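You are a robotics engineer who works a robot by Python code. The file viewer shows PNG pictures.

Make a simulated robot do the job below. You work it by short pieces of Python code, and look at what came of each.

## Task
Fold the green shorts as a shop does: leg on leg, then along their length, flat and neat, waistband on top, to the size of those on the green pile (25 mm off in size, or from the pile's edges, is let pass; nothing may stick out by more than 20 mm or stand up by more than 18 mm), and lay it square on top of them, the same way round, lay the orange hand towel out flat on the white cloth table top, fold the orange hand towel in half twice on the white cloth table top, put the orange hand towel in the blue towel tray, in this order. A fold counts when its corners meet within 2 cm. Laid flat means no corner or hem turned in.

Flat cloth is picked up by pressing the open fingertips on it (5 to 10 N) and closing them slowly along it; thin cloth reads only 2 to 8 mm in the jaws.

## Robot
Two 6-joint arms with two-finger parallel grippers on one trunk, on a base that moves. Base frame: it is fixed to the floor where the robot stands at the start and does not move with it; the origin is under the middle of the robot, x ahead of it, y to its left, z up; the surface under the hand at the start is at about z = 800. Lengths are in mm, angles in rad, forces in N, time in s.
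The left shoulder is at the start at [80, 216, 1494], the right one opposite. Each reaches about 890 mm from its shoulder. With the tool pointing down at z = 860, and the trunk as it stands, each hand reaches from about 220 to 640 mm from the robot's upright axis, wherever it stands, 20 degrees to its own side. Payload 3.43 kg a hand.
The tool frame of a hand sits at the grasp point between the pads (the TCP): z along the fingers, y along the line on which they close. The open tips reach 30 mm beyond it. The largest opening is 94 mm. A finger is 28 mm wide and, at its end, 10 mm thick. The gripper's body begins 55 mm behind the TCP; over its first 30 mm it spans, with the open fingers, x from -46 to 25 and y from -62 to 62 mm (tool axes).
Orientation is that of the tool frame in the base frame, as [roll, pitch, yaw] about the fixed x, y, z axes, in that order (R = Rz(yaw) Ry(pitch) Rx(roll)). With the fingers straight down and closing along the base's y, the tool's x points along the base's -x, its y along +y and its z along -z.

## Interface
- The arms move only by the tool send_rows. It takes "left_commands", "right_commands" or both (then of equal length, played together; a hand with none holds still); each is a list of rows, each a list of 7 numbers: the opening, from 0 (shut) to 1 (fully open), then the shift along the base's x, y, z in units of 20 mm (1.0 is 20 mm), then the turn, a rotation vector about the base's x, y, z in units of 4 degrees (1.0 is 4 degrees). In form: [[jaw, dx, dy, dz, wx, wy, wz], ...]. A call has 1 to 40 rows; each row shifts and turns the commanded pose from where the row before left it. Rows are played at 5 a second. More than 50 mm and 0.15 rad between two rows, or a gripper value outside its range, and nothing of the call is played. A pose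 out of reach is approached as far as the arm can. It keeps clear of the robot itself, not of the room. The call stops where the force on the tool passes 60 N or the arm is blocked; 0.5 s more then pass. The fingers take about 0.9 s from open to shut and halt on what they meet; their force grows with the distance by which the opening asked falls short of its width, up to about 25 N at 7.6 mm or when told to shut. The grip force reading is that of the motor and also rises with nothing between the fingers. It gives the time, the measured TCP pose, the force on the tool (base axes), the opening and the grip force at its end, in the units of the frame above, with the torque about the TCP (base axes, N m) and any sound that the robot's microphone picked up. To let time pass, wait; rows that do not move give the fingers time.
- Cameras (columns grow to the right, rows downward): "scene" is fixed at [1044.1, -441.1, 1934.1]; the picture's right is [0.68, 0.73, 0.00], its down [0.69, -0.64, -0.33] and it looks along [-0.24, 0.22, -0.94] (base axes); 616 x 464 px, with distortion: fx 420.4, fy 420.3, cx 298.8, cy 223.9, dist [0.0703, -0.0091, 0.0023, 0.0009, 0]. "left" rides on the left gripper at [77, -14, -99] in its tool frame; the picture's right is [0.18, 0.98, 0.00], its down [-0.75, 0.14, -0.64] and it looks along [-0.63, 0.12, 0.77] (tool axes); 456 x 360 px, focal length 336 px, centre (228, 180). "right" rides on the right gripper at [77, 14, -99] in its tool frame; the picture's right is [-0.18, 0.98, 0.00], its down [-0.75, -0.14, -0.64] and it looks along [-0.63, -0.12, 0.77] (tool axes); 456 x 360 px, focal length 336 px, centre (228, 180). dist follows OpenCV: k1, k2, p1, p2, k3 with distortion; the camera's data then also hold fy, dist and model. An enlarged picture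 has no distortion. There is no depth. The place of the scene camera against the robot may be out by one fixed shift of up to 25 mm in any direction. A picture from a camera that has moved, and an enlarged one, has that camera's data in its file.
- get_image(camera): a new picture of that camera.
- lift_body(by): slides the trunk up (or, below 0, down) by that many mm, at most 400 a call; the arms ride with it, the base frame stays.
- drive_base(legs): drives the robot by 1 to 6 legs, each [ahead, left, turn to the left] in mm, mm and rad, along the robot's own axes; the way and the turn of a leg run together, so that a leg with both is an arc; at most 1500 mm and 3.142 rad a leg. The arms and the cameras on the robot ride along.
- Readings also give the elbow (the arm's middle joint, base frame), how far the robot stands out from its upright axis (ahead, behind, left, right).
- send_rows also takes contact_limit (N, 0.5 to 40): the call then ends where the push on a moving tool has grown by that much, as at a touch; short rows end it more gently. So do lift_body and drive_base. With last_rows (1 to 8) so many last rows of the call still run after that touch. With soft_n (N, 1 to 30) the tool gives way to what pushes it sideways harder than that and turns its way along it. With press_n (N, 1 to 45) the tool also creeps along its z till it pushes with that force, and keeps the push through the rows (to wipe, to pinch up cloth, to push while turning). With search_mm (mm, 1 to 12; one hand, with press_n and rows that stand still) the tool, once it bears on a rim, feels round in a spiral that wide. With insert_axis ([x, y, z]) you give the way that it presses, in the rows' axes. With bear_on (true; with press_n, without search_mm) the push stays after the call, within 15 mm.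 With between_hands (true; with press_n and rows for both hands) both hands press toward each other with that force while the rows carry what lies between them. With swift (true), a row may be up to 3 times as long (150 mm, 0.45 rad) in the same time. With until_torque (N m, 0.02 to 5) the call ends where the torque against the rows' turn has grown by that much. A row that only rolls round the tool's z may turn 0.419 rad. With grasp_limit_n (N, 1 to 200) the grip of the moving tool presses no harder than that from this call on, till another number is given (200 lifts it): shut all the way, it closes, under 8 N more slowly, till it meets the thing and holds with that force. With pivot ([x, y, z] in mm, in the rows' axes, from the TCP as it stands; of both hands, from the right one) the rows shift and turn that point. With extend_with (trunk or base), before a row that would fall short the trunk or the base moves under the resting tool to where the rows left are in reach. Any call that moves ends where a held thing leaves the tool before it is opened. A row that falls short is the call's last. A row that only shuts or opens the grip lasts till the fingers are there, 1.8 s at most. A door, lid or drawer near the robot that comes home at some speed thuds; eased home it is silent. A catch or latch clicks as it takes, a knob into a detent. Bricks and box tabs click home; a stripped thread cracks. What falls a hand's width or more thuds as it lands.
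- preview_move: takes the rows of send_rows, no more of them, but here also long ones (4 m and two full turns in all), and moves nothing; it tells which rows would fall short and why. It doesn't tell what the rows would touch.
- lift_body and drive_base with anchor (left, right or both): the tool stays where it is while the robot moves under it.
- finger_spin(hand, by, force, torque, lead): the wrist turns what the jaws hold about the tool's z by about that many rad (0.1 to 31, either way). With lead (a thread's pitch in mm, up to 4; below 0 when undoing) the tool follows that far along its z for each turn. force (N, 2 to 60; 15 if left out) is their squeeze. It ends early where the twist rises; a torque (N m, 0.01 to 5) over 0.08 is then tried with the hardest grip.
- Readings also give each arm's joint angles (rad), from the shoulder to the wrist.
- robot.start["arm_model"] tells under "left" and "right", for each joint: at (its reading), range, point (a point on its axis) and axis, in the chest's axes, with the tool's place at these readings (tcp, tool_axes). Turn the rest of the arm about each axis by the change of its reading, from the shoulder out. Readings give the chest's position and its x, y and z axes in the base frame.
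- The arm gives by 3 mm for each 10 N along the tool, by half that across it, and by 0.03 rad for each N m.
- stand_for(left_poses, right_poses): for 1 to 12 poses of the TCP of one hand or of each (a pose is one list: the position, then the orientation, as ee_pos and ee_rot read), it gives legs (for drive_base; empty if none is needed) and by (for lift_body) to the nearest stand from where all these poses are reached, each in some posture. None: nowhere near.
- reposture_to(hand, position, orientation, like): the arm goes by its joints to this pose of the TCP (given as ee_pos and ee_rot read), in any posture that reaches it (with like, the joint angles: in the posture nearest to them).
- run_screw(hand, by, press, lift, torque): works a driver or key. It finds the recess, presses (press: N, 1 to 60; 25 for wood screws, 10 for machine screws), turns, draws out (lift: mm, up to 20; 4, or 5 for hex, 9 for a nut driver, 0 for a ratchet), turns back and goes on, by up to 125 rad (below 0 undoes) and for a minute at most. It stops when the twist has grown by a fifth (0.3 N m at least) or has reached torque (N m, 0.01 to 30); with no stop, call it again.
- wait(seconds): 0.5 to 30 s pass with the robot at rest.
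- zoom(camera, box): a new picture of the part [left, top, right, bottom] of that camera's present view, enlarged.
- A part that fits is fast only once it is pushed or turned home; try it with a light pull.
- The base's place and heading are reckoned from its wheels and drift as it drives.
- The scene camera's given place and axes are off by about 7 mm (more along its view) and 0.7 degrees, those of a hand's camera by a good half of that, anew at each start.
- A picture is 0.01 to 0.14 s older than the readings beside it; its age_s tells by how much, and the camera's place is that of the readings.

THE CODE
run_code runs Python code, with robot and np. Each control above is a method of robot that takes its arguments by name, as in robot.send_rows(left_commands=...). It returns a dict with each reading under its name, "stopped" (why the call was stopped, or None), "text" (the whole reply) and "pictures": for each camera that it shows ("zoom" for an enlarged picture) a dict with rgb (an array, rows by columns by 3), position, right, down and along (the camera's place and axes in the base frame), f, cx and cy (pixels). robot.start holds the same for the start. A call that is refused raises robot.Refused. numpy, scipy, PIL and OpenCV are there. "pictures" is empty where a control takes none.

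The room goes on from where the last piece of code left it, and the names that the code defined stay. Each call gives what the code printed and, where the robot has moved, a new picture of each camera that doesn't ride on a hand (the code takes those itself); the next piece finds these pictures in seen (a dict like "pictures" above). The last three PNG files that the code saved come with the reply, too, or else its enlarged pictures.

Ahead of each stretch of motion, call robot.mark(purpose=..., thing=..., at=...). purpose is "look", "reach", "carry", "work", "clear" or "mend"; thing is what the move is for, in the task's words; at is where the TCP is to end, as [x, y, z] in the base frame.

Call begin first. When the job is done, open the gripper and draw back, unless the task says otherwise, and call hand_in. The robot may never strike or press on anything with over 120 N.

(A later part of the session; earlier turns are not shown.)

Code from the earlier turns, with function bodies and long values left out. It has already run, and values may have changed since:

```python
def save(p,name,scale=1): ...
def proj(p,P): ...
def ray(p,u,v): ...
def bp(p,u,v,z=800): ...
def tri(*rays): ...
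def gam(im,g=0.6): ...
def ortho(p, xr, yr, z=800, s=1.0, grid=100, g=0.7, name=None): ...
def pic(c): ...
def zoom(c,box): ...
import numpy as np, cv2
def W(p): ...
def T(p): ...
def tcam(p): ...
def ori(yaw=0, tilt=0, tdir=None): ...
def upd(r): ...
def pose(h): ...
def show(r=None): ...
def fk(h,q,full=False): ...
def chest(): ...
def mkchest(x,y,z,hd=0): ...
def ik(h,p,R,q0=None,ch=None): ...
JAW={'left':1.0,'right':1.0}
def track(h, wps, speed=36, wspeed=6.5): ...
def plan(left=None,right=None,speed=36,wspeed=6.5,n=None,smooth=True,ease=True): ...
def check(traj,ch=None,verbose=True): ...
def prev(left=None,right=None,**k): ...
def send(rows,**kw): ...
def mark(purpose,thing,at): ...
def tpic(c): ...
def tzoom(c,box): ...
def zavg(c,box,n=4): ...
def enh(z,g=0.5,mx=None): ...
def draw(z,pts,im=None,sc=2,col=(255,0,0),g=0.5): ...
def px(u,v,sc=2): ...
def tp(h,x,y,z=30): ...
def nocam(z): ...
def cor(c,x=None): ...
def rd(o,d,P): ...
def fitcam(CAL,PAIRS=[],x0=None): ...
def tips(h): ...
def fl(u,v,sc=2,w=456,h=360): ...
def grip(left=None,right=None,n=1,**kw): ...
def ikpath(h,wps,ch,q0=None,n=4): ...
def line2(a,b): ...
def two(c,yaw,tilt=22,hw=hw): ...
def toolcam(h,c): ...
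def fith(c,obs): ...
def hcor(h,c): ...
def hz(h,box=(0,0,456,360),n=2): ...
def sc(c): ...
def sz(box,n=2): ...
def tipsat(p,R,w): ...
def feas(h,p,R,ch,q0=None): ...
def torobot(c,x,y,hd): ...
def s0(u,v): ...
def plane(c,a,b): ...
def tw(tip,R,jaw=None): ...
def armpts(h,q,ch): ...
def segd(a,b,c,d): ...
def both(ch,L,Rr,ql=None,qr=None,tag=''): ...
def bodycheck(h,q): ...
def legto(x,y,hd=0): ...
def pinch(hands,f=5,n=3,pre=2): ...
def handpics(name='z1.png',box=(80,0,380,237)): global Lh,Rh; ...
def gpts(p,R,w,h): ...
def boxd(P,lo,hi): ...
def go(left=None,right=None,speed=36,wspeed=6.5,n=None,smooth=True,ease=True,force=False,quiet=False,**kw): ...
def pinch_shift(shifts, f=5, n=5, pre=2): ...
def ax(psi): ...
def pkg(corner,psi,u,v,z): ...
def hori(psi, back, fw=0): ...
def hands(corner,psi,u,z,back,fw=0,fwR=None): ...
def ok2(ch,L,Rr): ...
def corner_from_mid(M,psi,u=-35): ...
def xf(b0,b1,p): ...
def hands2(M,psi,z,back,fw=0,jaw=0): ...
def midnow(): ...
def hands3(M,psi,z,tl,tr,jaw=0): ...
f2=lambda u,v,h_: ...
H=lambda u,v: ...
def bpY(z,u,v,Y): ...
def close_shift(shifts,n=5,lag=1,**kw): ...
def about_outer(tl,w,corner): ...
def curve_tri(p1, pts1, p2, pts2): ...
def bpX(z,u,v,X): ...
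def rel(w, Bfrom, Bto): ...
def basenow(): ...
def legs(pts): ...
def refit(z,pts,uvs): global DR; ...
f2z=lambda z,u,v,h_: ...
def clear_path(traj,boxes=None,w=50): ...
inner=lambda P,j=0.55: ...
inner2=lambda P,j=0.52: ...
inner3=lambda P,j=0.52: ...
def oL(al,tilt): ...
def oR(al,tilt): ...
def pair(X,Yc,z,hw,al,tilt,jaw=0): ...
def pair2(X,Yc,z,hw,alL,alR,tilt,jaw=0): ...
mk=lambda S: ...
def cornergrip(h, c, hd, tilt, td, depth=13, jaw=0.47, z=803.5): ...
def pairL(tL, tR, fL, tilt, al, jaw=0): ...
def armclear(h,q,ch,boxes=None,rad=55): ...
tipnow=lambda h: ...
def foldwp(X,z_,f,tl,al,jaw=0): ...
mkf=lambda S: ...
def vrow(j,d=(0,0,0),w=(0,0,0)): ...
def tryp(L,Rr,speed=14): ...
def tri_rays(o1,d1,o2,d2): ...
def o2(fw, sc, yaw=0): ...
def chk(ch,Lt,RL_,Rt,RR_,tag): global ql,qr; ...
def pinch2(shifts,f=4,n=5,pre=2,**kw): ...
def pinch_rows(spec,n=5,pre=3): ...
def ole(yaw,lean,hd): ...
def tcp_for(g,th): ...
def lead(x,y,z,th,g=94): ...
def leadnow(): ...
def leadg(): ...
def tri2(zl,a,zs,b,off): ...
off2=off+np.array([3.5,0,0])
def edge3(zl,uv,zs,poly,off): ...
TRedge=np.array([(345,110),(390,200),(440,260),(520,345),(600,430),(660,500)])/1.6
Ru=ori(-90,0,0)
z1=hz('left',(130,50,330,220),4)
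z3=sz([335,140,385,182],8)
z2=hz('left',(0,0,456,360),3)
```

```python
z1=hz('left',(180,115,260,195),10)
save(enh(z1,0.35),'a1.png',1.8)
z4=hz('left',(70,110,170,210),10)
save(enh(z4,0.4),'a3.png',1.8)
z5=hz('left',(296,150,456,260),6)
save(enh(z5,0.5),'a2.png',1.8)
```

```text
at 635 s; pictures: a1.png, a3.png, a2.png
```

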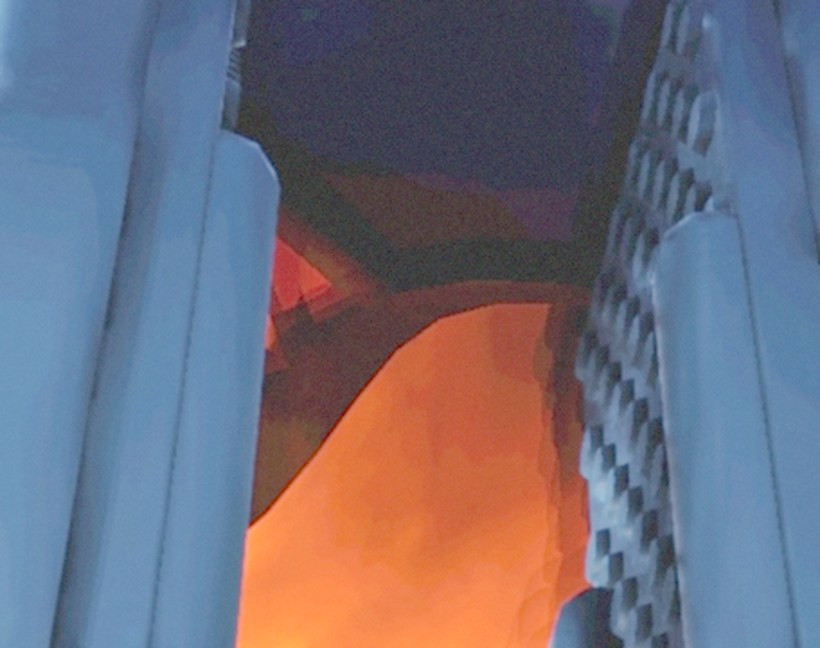

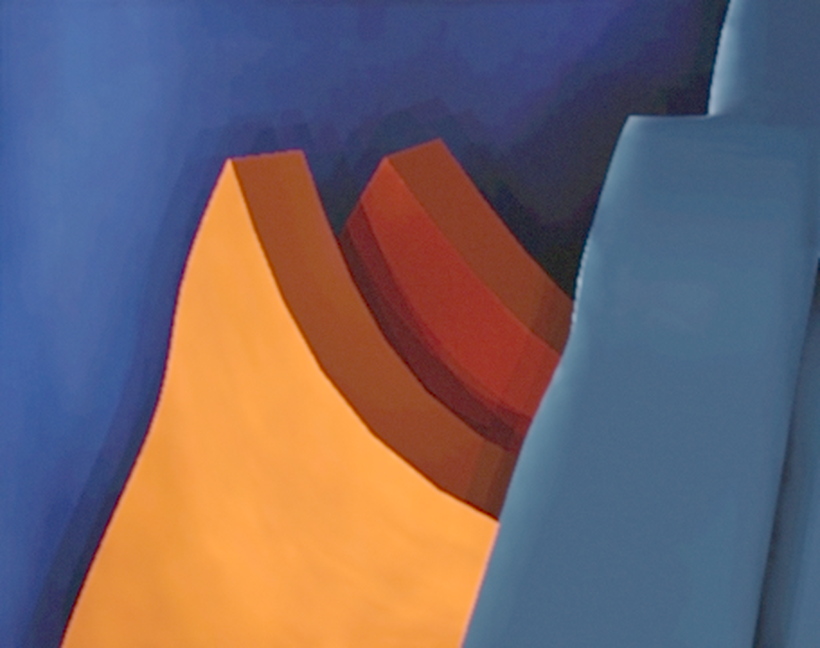

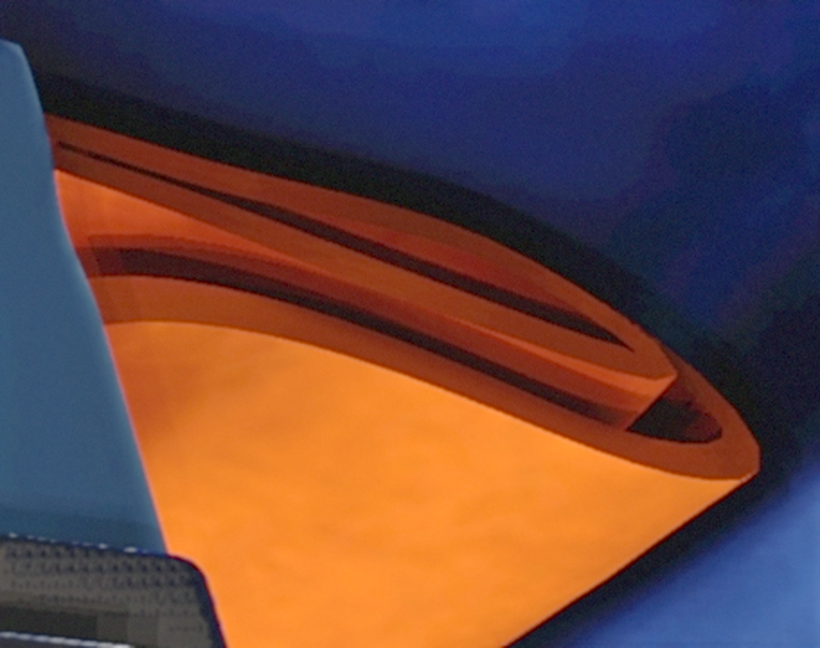

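```python
print('TRc',[bp(z4,265/1.8,155/1.8,zz).round(1) for zz in (893,900,910)])
print('TLc',[bp(z4,415/1.8,150/1.8,zz).round(1) for zz in (893,900,910)])
print('BLe',[bp(z1,380/1.8,290/1.8,zz).round(1) for zz in (893,900,910)],[bp(z1,280/1.8,220/1.8,zz).round(1) for zz in (893,900,910)])
print('inner',bp(z5,665/1.8,372/1.8,902),'outer',bp(z5,755/1.8,460/1.8,902))
zB1,zB4=z1,z4
r=go(left=[tw((735,312,901),Ru,0.4),tw((716,314,903),Ru,0.9)],speed=9,quiet=True)
print(tipnow('left'))
z1=hz('left',(130,90,330,240),6)
save(enh(z1,0.5),'a1.png',2)
z3=sz([335,140,385,182],8)
save(enh(z3,0.5),'a3.png',1.6)
```

```text
TRc [array([687.9, 284.9, 893. ]), array([690.2, 289.8, 900. ]), array([693.5, 296.9, 910. ])]
TLc [array([698.1, 287.2, 893. ]), array([699.8, 292. , 900. ]), array([702.3, 298.9, 910. ])]
BLe [array([741.6, 285.5, 893. ]), array([741. , 290.4, 900. ]), array([740.1, 297.4, 910. ])] [array([735.3, 289.2, 893. ]), array([735. , 293.9, 900. ]), array([734.6, 300.7, 910. ])]
inner [852.28609033 272.43225337 902.        ] outer [868.91514185 262.13283903 902.        ]
[715.03598792 314.04562737 902.50011583]
at 636 s; pictures: scene, a1.png, a3.png
```

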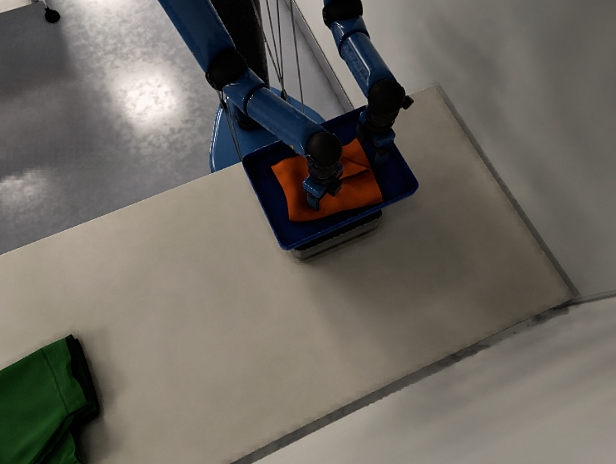

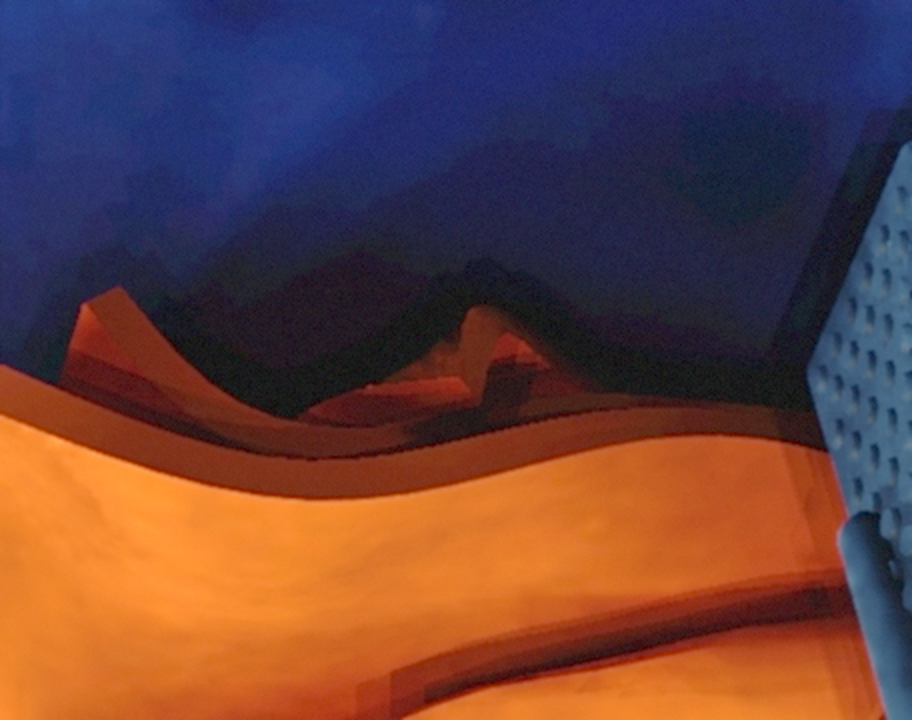

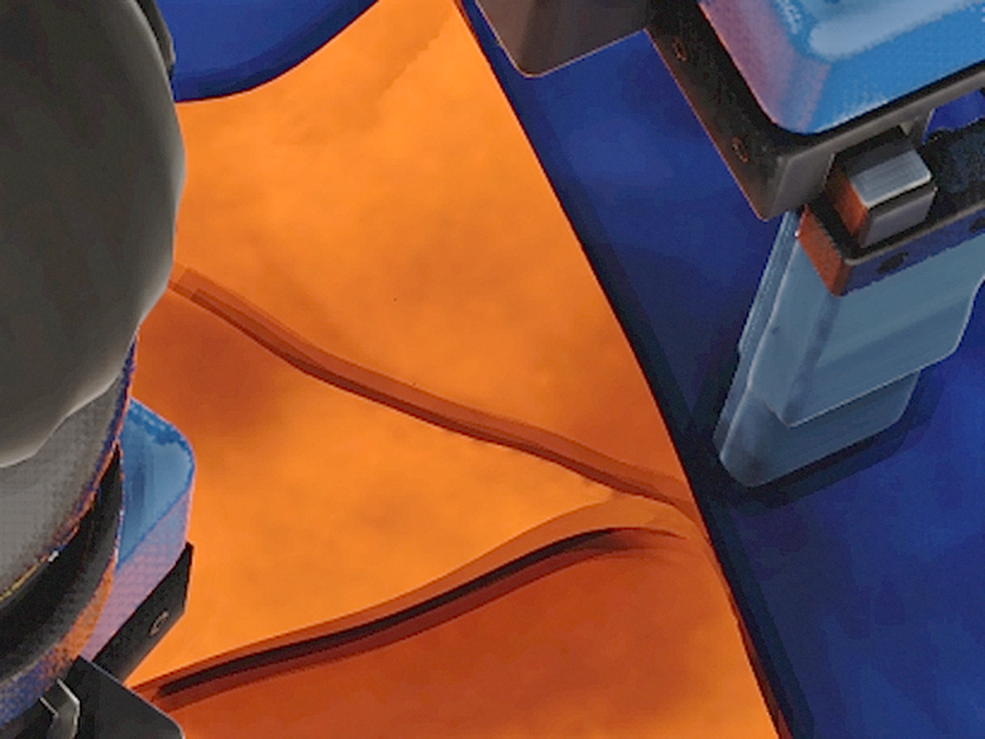

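```python
for k,uv in {'TLa':(60,118),'TLb':(200,160),'TLc':(330,190),'TLd':(460,222),'TLe':(560,275),'TLf':(635,325),'BLv':(690,355),'BLw':(745,425),'outer':(757,465)}.items():
    print(k,[bp(z5,uv[0]/1.8,uv[1]/1.8,zz).round(1) for zz in (890,893.5,897)])
for k,uv in {'TRa':(60,170),'TRb':(250,238),'TRc':(450,310),'TRd':(660,378)}.items():
    print(k,[bp(z5,uv[0]/1.8,uv[1]/1.8,zz).round(1) for zz in (901.5,905)])
for k,uv in {'BRa':(110,322),'BRb':(300,340),'BRc':(500,412),'BRd':(680,475)}.items():
    print(k,[bp(z5,uv[0]/1.8,uv[1]/1.8,zz).round(1) for zz in (906,912,918)])
print()
for k,uv in {'A':(480,308),'base':(590,390),'C':(478,400),'hem':(310,412),'foldl':(370,385),'TLcorner':(120,288),'TLmid':(300,418),'TLm2':(550,398),'TLm3':(700,398),'TRtop':(300,497),'TRtop2':(680,435)}.items():
    print(k,[bp(z1,uv[0]/2,uv[1]/2,zz).round(1) for zz in (890,894,900,908,915)])
z6=sz([335,140,400,215],6)
o=ortho(dict(z6),(640,890),(220,330),903,3.2,grid=10,g=0.7,name='a1.png')
print(off2)
```

```text
TLa [array([787.7, 283.4, 890. ]), array([786.1, 285.8, 893.5]), array([784.6, 288.3, 897. ])]
TLb [array([802.9, 280.9, 890. ]), array([801. , 283.5, 893.5]), array([799., 286., 897.])]
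TLc [array([817.2, 279.7, 890. ]), array([814.8, 282.2, 893.5]), array([812.5, 284.8, 897. ])]
TLd [array([832. , 278.1, 890. ]), array([829.2, 280.7, 893.5]), array([826.5, 283.3, 897. ])]
TLe [array([845.7, 273.3, 890. ]), array([842.7, 276. , 893.5]), array([839.6, 278.7, 897. ])]
TLf [array([857.4, 268. , 890. ]), array([854. , 270.9, 893.5]), array([850.6, 273.8, 897. ])]
BLv [array([865.8, 265. , 890. ]), array([862.2, 267.9, 893.5]), array([858.5, 270.9, 897. ])]
BLw [array([878.3, 255.9, 890. ]), array([874.3, 259.1, 893.5]), array([870.4, 262.3, 897. ])]
outer [array([883.6, 250. , 890. ]), array([879.5, 253.3, 893.5]), array([875.4, 256.7, 897. ])]
TRa [array([784.6, 285.8, 901.5]), array([783. , 288.4, 905. ])]
TRb [array([804.7, 281.2, 901.5]), array([802.5, 284. , 905. ])]
TRc [array([827.5, 276. , 901.5]), array([824.7, 278.9, 905. ])]
TRd [array([852.8, 271.1, 901.5]), array([849.2, 274.2, 905. ])]
BRa [array([793.3, 272.5, 906. ]), array([790. , 277.9, 912. ]), array([786.7, 283.2, 918. ])]
BRb [array([811.8, 273.5, 906. ]), array([807.5, 278.8, 912. ]), array([803.3, 284.1, 918. ])]
BRc [array([835.4, 267.8, 906. ]), array([829.9, 273.4, 912. ]), array([824.4, 279. , 918. ])]
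BRd [array([858.1, 262.5, 906. ]), array([851.4, 268.3, 912. ]), array([844.8, 274.2, 918. ])]

A [array([727.7, 292.9, 890. ]), array([727.1, 295.7, 894. ]), array([726.2, 299.9, 900. ]), array([725. , 305.5, 908. ]), array([723.9, 310.4, 915. ])]
base [array([742. , 284.2, 890. ]), array([740.9, 287.3, 894. ]), array([739.4, 291.9, 900. ]), array([737.3, 298. , 908. ]), array([735.5, 303.3, 915. ])]
C [array([730. , 280.5, 890. ]), array([729.3, 283.6, 894. ]), array([728.3, 288.4, 900. ]), array([726.9, 294.7, 908. ]), array([725.8, 300.3, 915. ])]
hem [array([711.8, 275.2, 890. ]), array([711.6, 278.5, 894. ]), array([711.4, 283.5, 900. ]), array([711.2, 290.1, 908. ]), array([710.9, 296. , 915. ])]
foldl [array([717.8, 280.3, 890. ]), array([717.5, 283.5, 894. ]), array([717. , 288.2, 900. ]), array([716.4, 294.6, 908. ]), array([715.8, 300.1, 915. ])]
TLcorner [array([689.8, 288.2, 890. ]), array([690.4, 291.2, 894. ]), array([691.2, 295.6, 900. ]), array([692.2, 301.4, 908. ]), array([693.1, 306.6, 915. ])]
TLmid [array([710.8, 274.1, 890. ]), array([710.7, 277.4, 894. ]), array([710.5, 282.5, 900. ]), array([710.3, 289.2, 908. ]), array([710.1, 295.1, 915. ])]
TLm2 [array([737.9, 282.3, 890. ]), array([737. , 285.4, 894. ]), array([735.6, 290.1, 900. ]), array([733.7, 296.3, 908. ]), array([732.1, 301.7, 915. ])]
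TLm3 [array([754.3, 285.4, 890. ]), array([752.9, 288.5, 894. ]), array([750.8, 293. , 900. ]), array([748., 299., 908.]), array([745.5, 304.3, 915. ])]
TRtop [array([712.3, 262. , 890. ]), array([712.1, 265.7, 894. ]), array([711.9, 271.3, 900. ]), array([711.6, 278.8, 908. ]), array([711.3, 285.3, 915. ])]
TRtop2 [array([753.7, 279.8, 890. ]), array([752.3, 283. , 894. ]), array([750.2, 287.8, 900. ]), array([747.4, 294.1, 908. ]), array([745. , 299.7, 915. ])]
[12.93522071  3.92833403  0.        ]
at 636 s; pictures: a1.png
```

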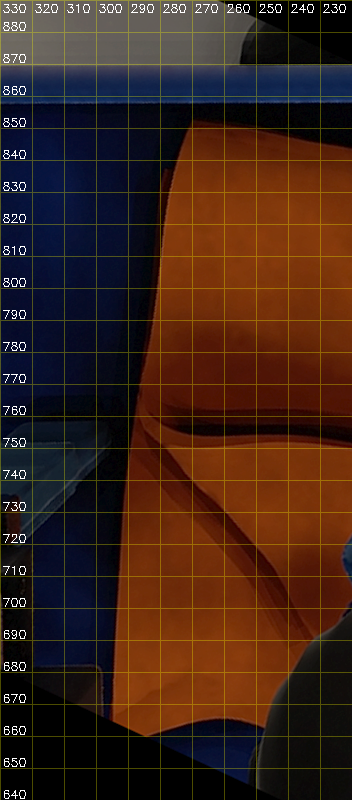

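```python
mark('mend','orange hand towel',(762,291,933))
r=go(left=[lead(730,313,901,8,62),lead(743,309,898.5,13,52)],speed=9,quiet=True)
print(leadg())
z1=hz('left',(100,60,340,240),4)
save(enh(z1,0.5),'a1.png',2)
r=go(left=[lead(743,291,898.5,13,52)],speed=3,smooth=False,quiet=True); show(r)
print(leadg())
z2=hz('left',(100,60,340,240),4)
save(enh(z2,0.5),'a2.png',2)
z3=sz([335,140,395,200],8)
save(enh(z3,0.5),'a3.png',1.6)
```

```text
[744.09541297 307.0229392  900.98185271]
left [762.3 294.1 931.4] z [ 0.23  0.   -0.97] yaw -89.9 w 52.2 gf 0.1 F [0.2 0.6 0.8] q [-0.237, 0.305, 0.0, 1.581, -0.054, -1.662, -1.347]
right [782.9 134.7 936.4] z [ 0.05  0.   -1.  ] yaw 24.8 w 55.5 gf 0.0 F [-0.2 -0.5  2.4] q [-0.318, 0.511, 0.0, 1.29, -0.016, -1.751, -0.115]
base [191. 187.] 0.3 chest z 1404.2 t 639.2
[743.89037222 294.14790098 896.21487919]
at 639 s; pictures: scene, a1.png, a2.png, a3.png
```

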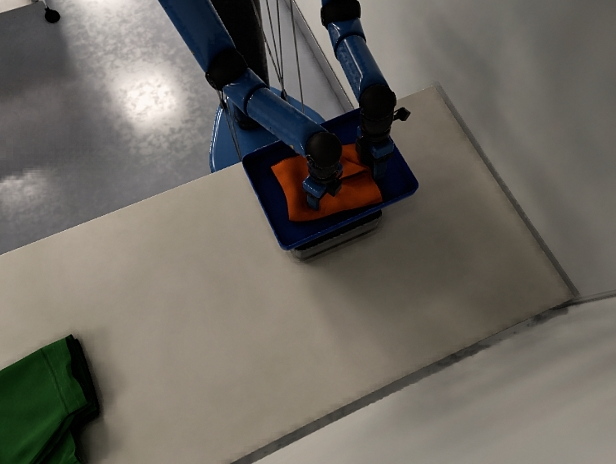

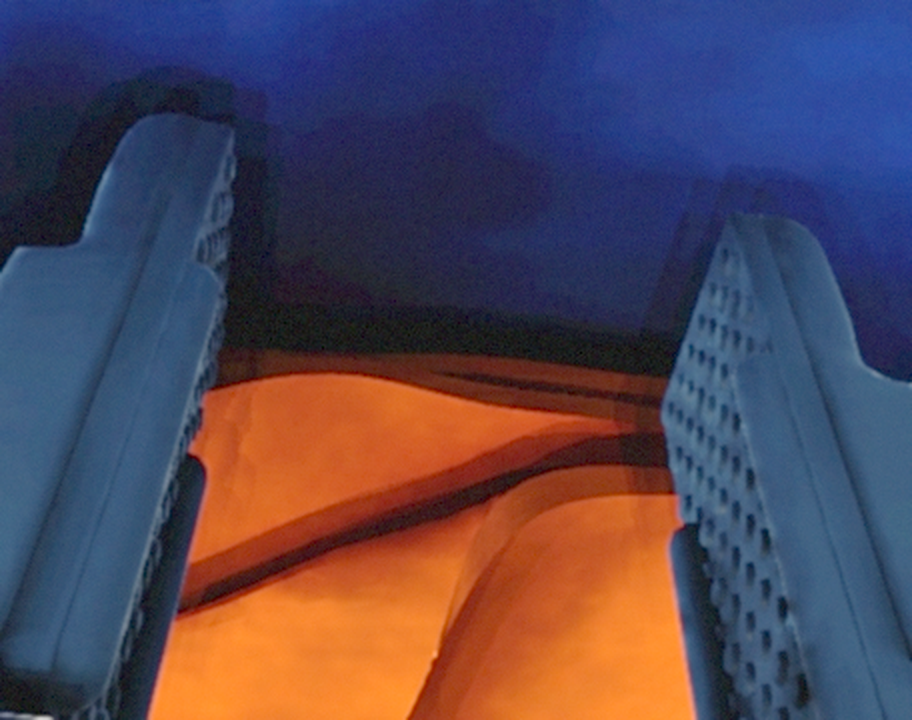

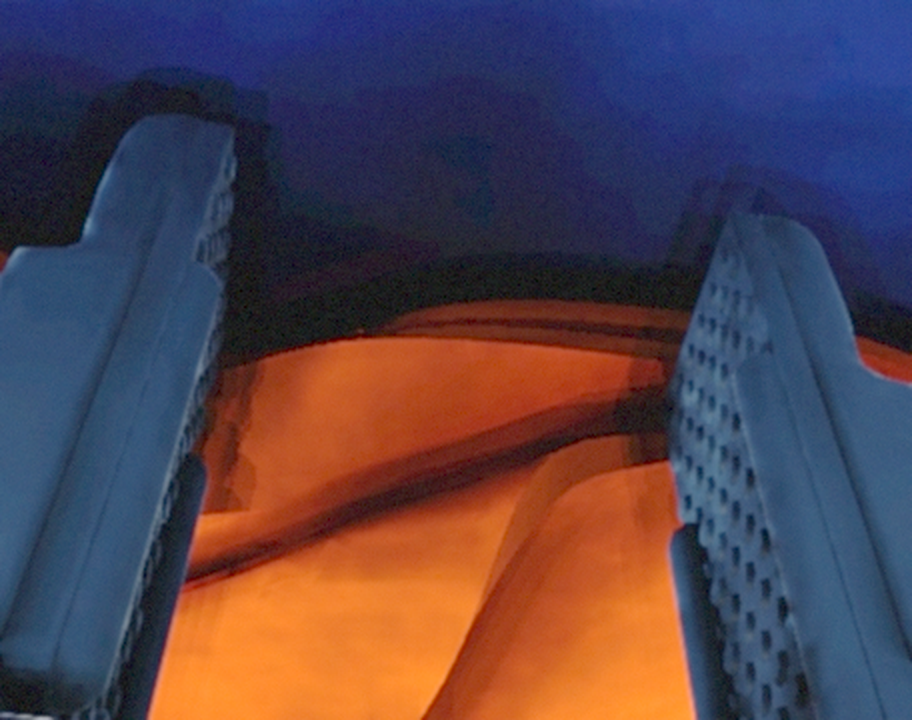

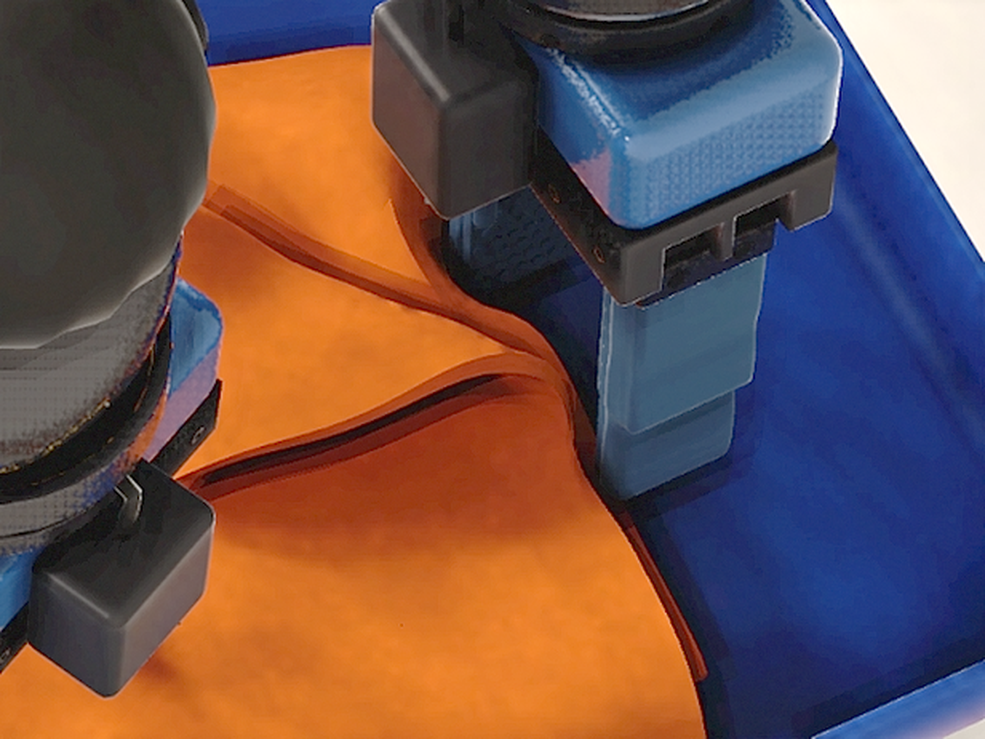

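```python
z1=hz('left',(140,90,260,185),12)
save(enh(z1,0.3),'a1.png',2)
a=z1['f32']; ratio=(a[...,0]+0.5)/(a[...,2]+0.5)
im=np.clip(np.log(ratio)*70+128,0,255).astype(np.uint8); save(np.dstack([im]*3),'a2.png',2)
z2=hz('left',(0,60,456,300),4); save(enh(z2,0.5),'a3.png',2)
for P in [(744,280,896.2),(744,308,896.2),(744,286,893),(760,283,893),(780,279,893)]:
    print(P,(proj(z1,np.array(P,float)+[3,0,0])*2).round())
```

```text
(744, 280, 896.2) [126. 375.]
(744, 308, 896.2) [154. -86.]
(744, 286, 893) [127. 255.]
(760, 283, 893) [399. 309.]
(780, 279, 893) [707. 374.]
at 639 s; pictures: a1.png, a2.png, a3.png
```

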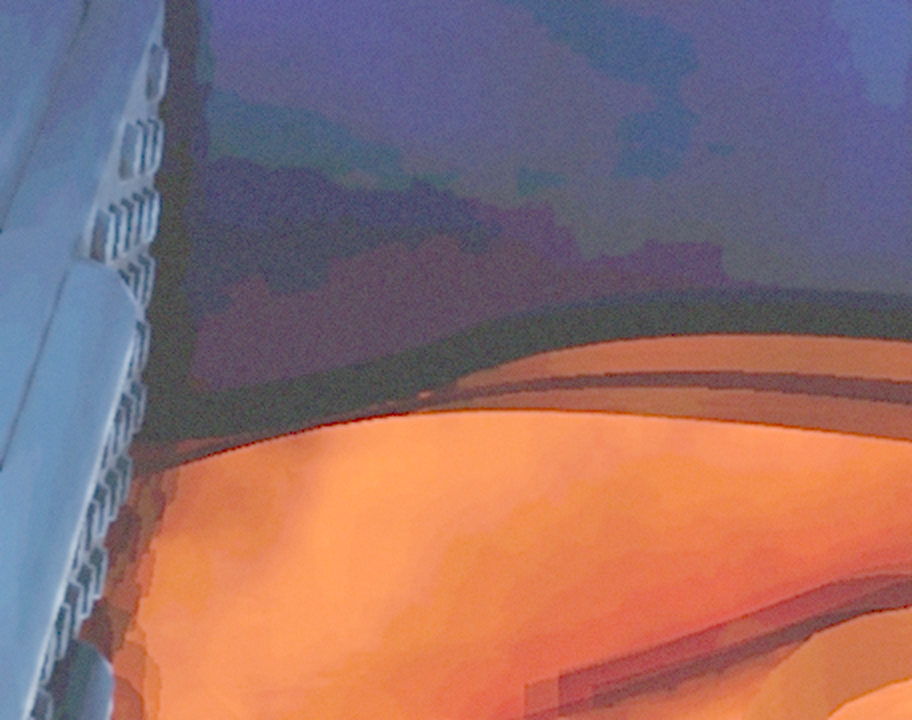

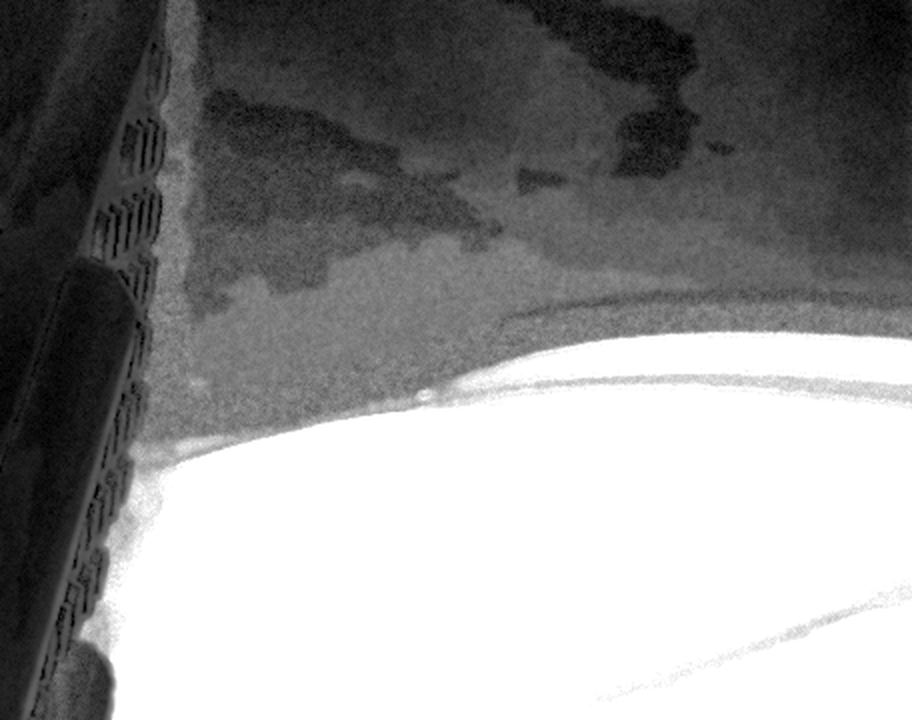

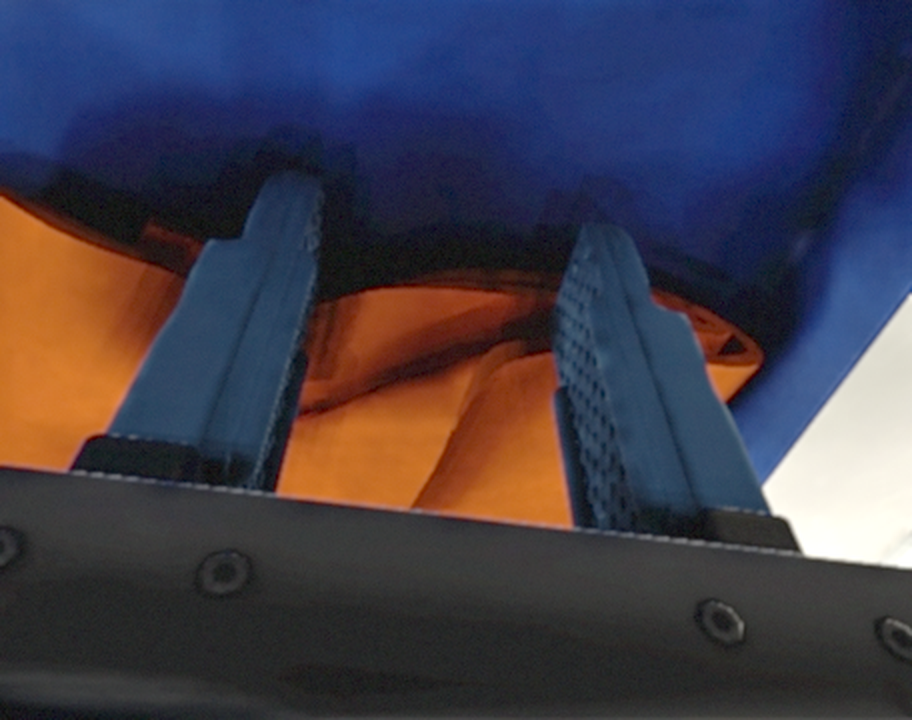

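```python
z1=hz('left',(0,110,130,212),12)
save(enh(z1,0.4),'a1.png',2)
z3=sz([320,125,395,185],8)
save(enh(z3,0.5),'a3.png',1.6)
z5=hz('left',(300,165,400,244),8)
save(enh(z5,0.45),'a2.png',2)
print(z1['position'])
```

```text
[ 734.03947616  364.56473724 1019.72640801]
at 639 s; pictures: a1.png, a3.png, a2.png
```

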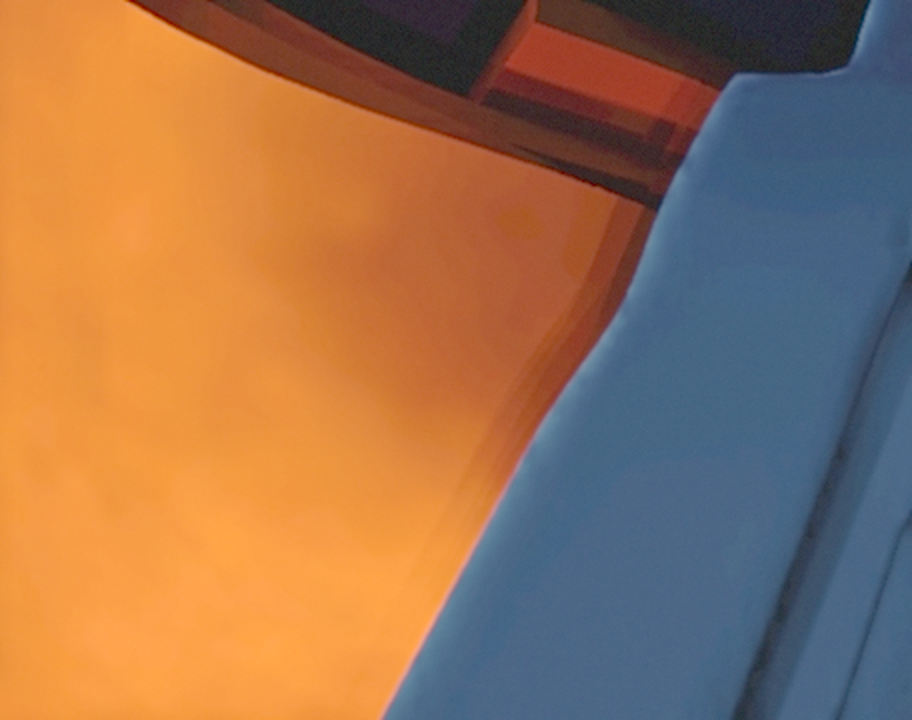

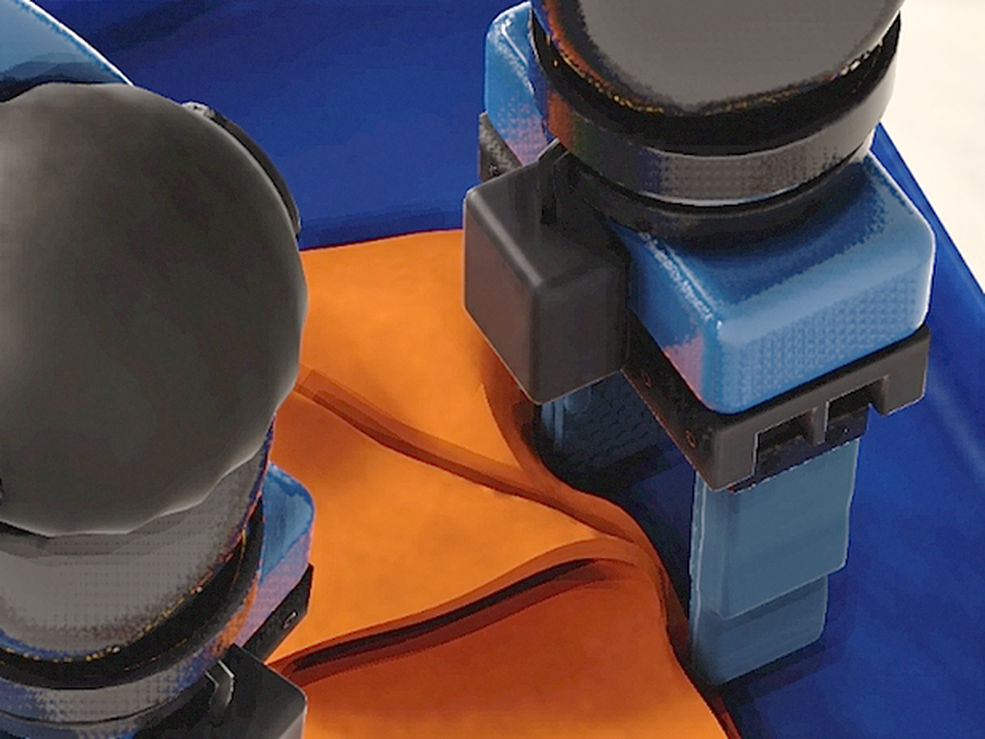

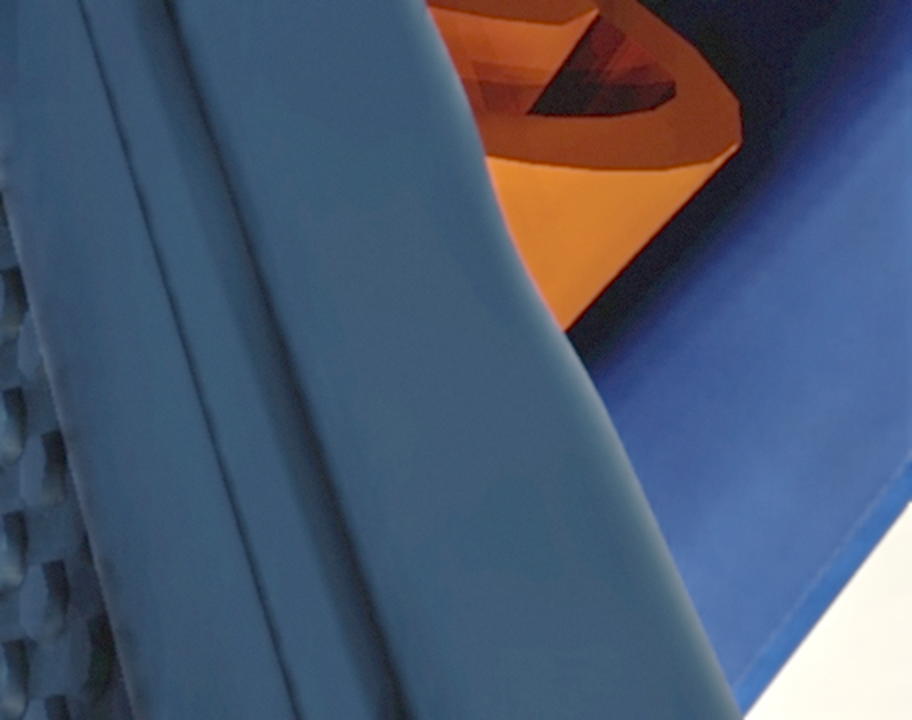

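```python
zc=hz('left',(0,80,130,182),10)
save(enh(zc,0.4),'a1.png',2)
zd=hz('left',(230,110,400,244),8)
save(enh(zd,0.45),'a2.png',2)
print('BLc',[bp(z1,538/2,20/2,zz).round(1) for zz in (893.5,898)],'BLe',[bp(z1,720/2,88/2,zz).round(1) for zz in (893.5,898)])
print('TR top edge',[bp(z1,300/2,88/2,zz).round(1) for zz in (903,910,918)],[bp(z1,650/2,208/2,zz).round(1) for zz in (903,910,918)])
print('inner',bp(z5,598/2,10/2,902),'outer',bp(z5,742/2,130/2,902))
```

```text
BLc [array([715.8, 290. , 893.5]), array([716.5, 292.7, 898. ])] BLe [array([725.2, 286. , 893.5]), array([725.6, 288.8, 898. ])]
TR top edge [array([705.5, 291. , 903. ]), array([707.2, 295.4, 910. ]), array([709.1, 300.4, 918. ])] [array([721.9, 284. , 903. ]), array([722.6, 288.8, 910. ]), array([723.4, 294.4, 918. ])]
inner [857.02865974 270.12874086 902.        ] outer [872.76802709 260.5889648  902.        ]
at 639 s; pictures: a1.png, a2.png
```

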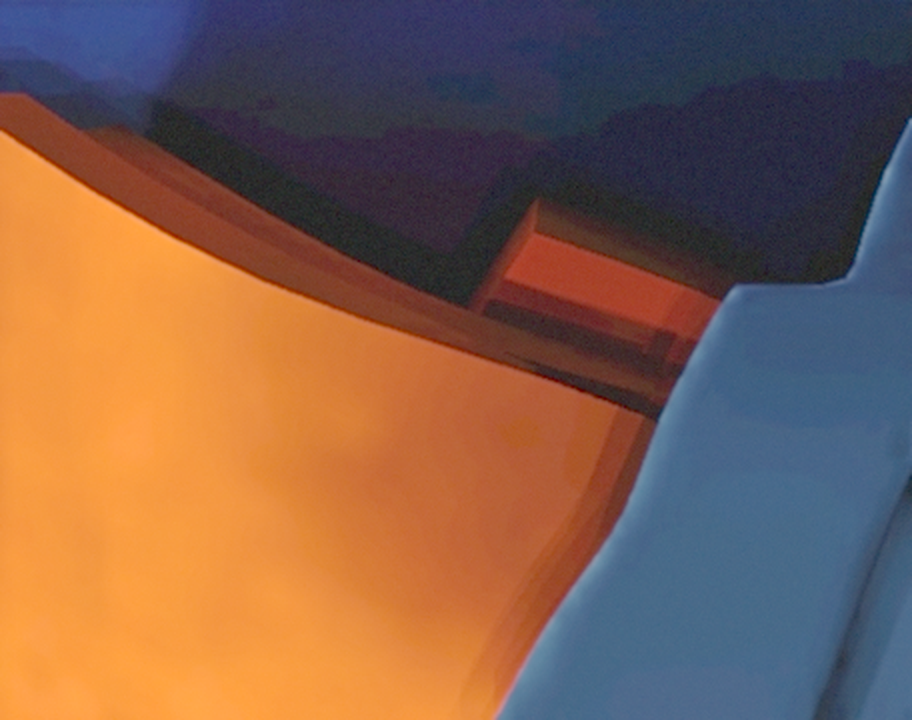

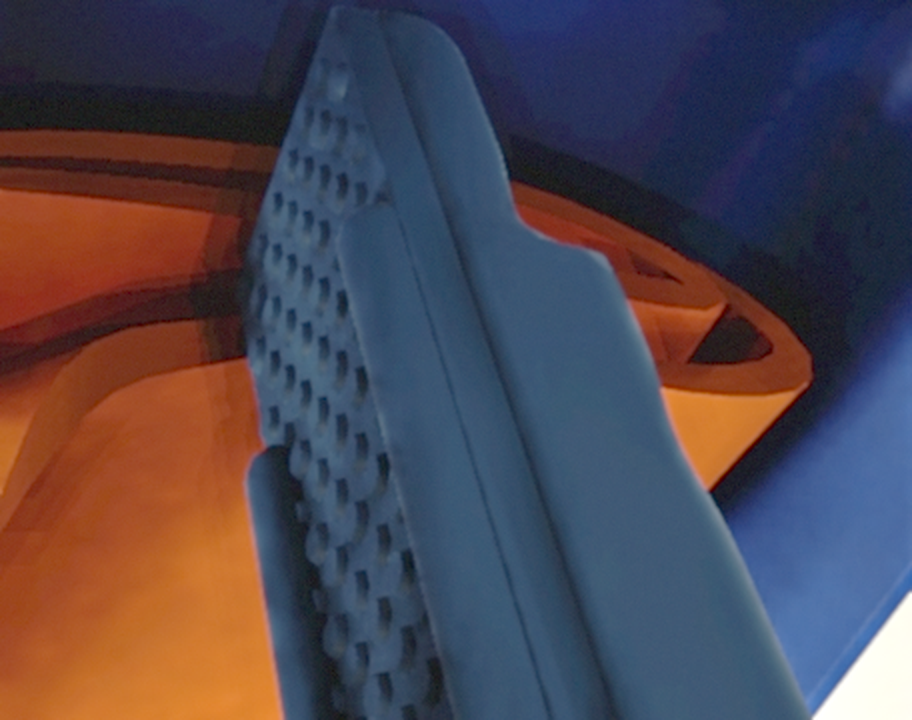

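```python
print('TLc',bp(zc,105/2,132/2,895),'TRc',bp(zc,20/2,95/2,899))
print('TL edge',bp(zd,275/2,147/2,892),bp(zd,520/2,185/2,892),'TR top',bp(zd,240/2,215/2,902),'BR',bp(zd,200/2,322/2,907))
def plus(P,th,g,yw=0):
    R=ori(-90+yw,th,yw); u=R[:,1] if R[0,1]>0 else -R[:,1]
    return tw(np.array(P,float)-u*g/2,R,g/94)
def fingers():
    p,R=pose('left')[:2]; t=tipnow('left'); g=JAW['left']*94
    u=R[:,1] if R[0,1]>0 else -R[:,1]
    return (t-u*g/2).round(1),(t+u*g/2).round(1),np.degrees(np.arcsin(u[2])).round(1)
print(fingers())
r=go(left=[plus((795,289.5,907),11,58,-3),plus((795,288,905),7.5,70,-3)],speed=3,n=8,quiet=True); show(r)
print(fingers())
z2=hz('left',(0,60,456,300),4); save(enh(z2,0.5),'a3.png',2)
zc=hz('left',(0,80,170,214),8)
save(enh(zc,0.4),'a1.png',2)
z3=sz([335,135,395,195],8)
save(enh(z3,0.5),'a2.png',1.6)
```

```text
TLc [695.87341942 295.59441182 895.        ] TRc [693.7693449  299.59322868 899.        ]
TL edge [808.01088648 280.25056919 892.        ] [835.51748158 276.66487359 892.        ] TR top [801.0944619  279.68196868 902.        ] BR [797.85741799 271.68764113 907.        ]
(array([743.9, 294.1, 896.2]), array([794.5, 294.2, 908.2]), np.float64(13.3))
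left [756.9 289.4 930.7] z [ 0.13 -0.01 -0.99] yaw -93.2 w 72.6 gf 0.0 F [ 0.4 -0.2  0.5] q [-0.236, 0.351, 0.0, 1.52, -0.023, -1.747, -1.398]
right [782.8 134.7 936.4] z [ 0.05  0.   -1.  ] yaw 24.8 w 55.3 gf 0.0 F [-0.2  0.5  1.8] q [-0.318, 0.511, 0.0, 1.29, -0.016, -1.751, -0.117]
base [191. 187.] 0.3 chest z 1404.2 t 641.7
(array([726. , 291.1, 896.5]), array([795.3, 287.3, 905.4]), np.float64(7.3))
at 642 s; pictures: scene, a3.png, a1.png, a2.png
```

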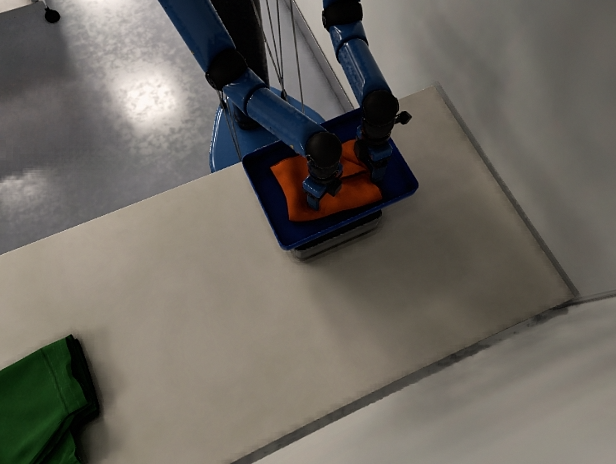

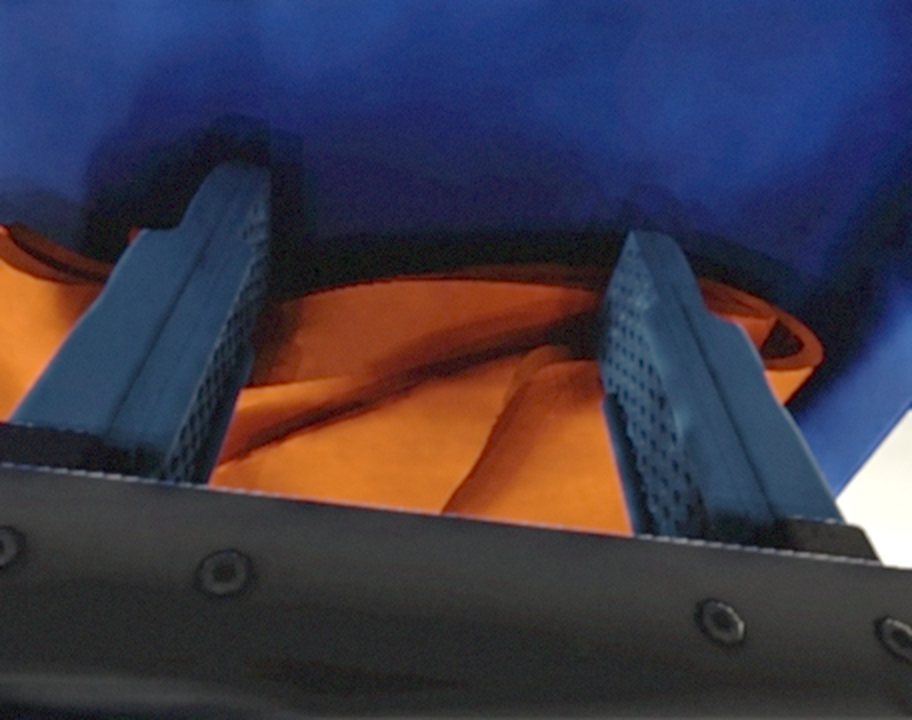

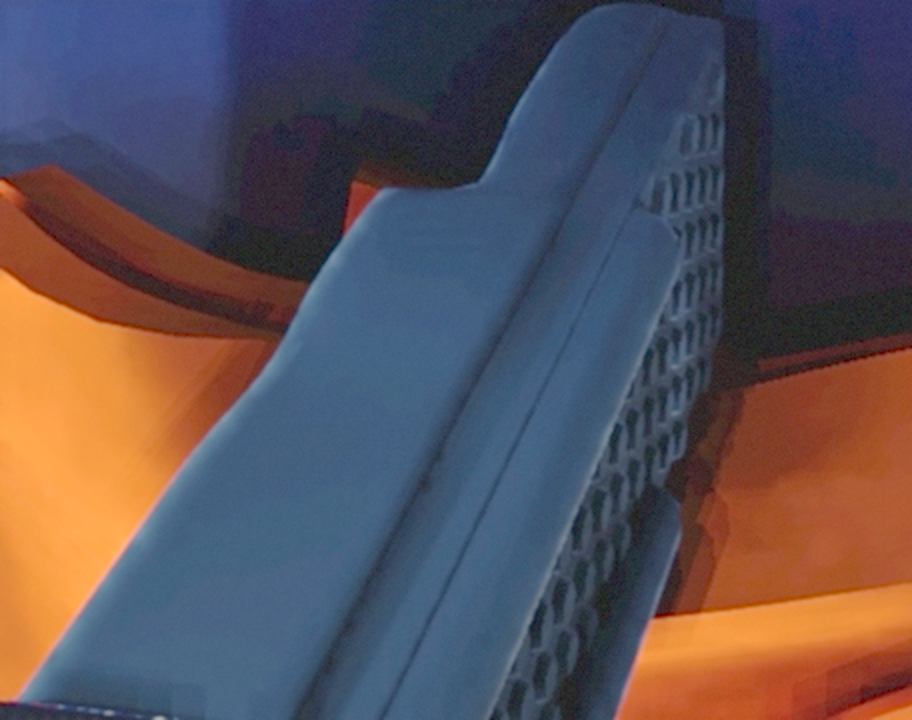

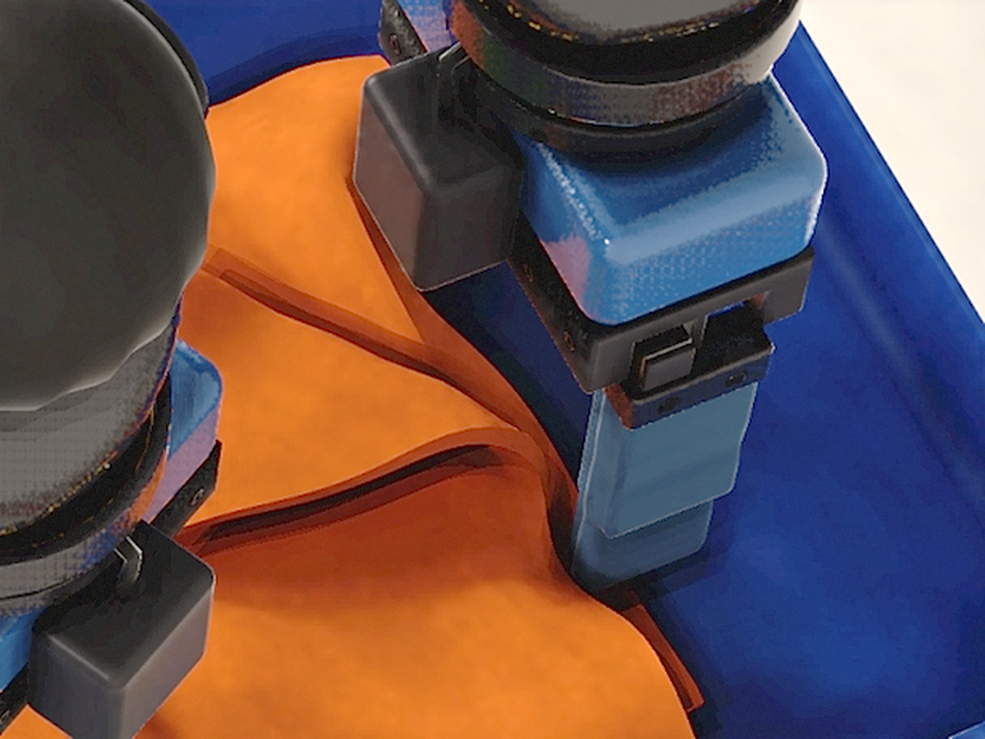

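```python
print('BLc',bp(zc,360/2,190/2,893.5),'TLc',bp(zc,35/2,175/2,895))
ze=hz('left',(300,120,430,222),8)
save(enh(ze,0.45),'a1.png',2)
r0=robot.wait(seconds=0.5); upd(r0)
print([k for k in r0.keys()])
print([l for l in r0['text'].split('\n') if 'orque' in l])
```

```text
BLc [701.96316869 285.80435254 893.5       ] TLc [680.44442069 286.61568348 895.        ]
['stopped', 'text', 'time', 'left_ee_pos', 'left_ee_rot', 'left_ft_force', 'left_mean force', 'left_wrist_torque', 'left_grip_width', 'left_finger_force', 'left_joint angles', 'left_elbow', 'right_ee_pos', 'right_ee_rot', 'right_ft_force', 'right_mean force', 'right_wrist_torque', 'right_grip_width', 'right_finger_force', 'right_joint angles', 'right_elbow', 'trunk travel left (down, up)', 'robot x, y, heading', 'stands out', 'chest position', 'chest axes', 'pictures']
['left_wrist_torque: [0.01, 0.02, -0.02]', 'right_wrist_torque: [-0.01, 0.03, -0.01]']
at 642 s; pictures: scene, a1.png
```

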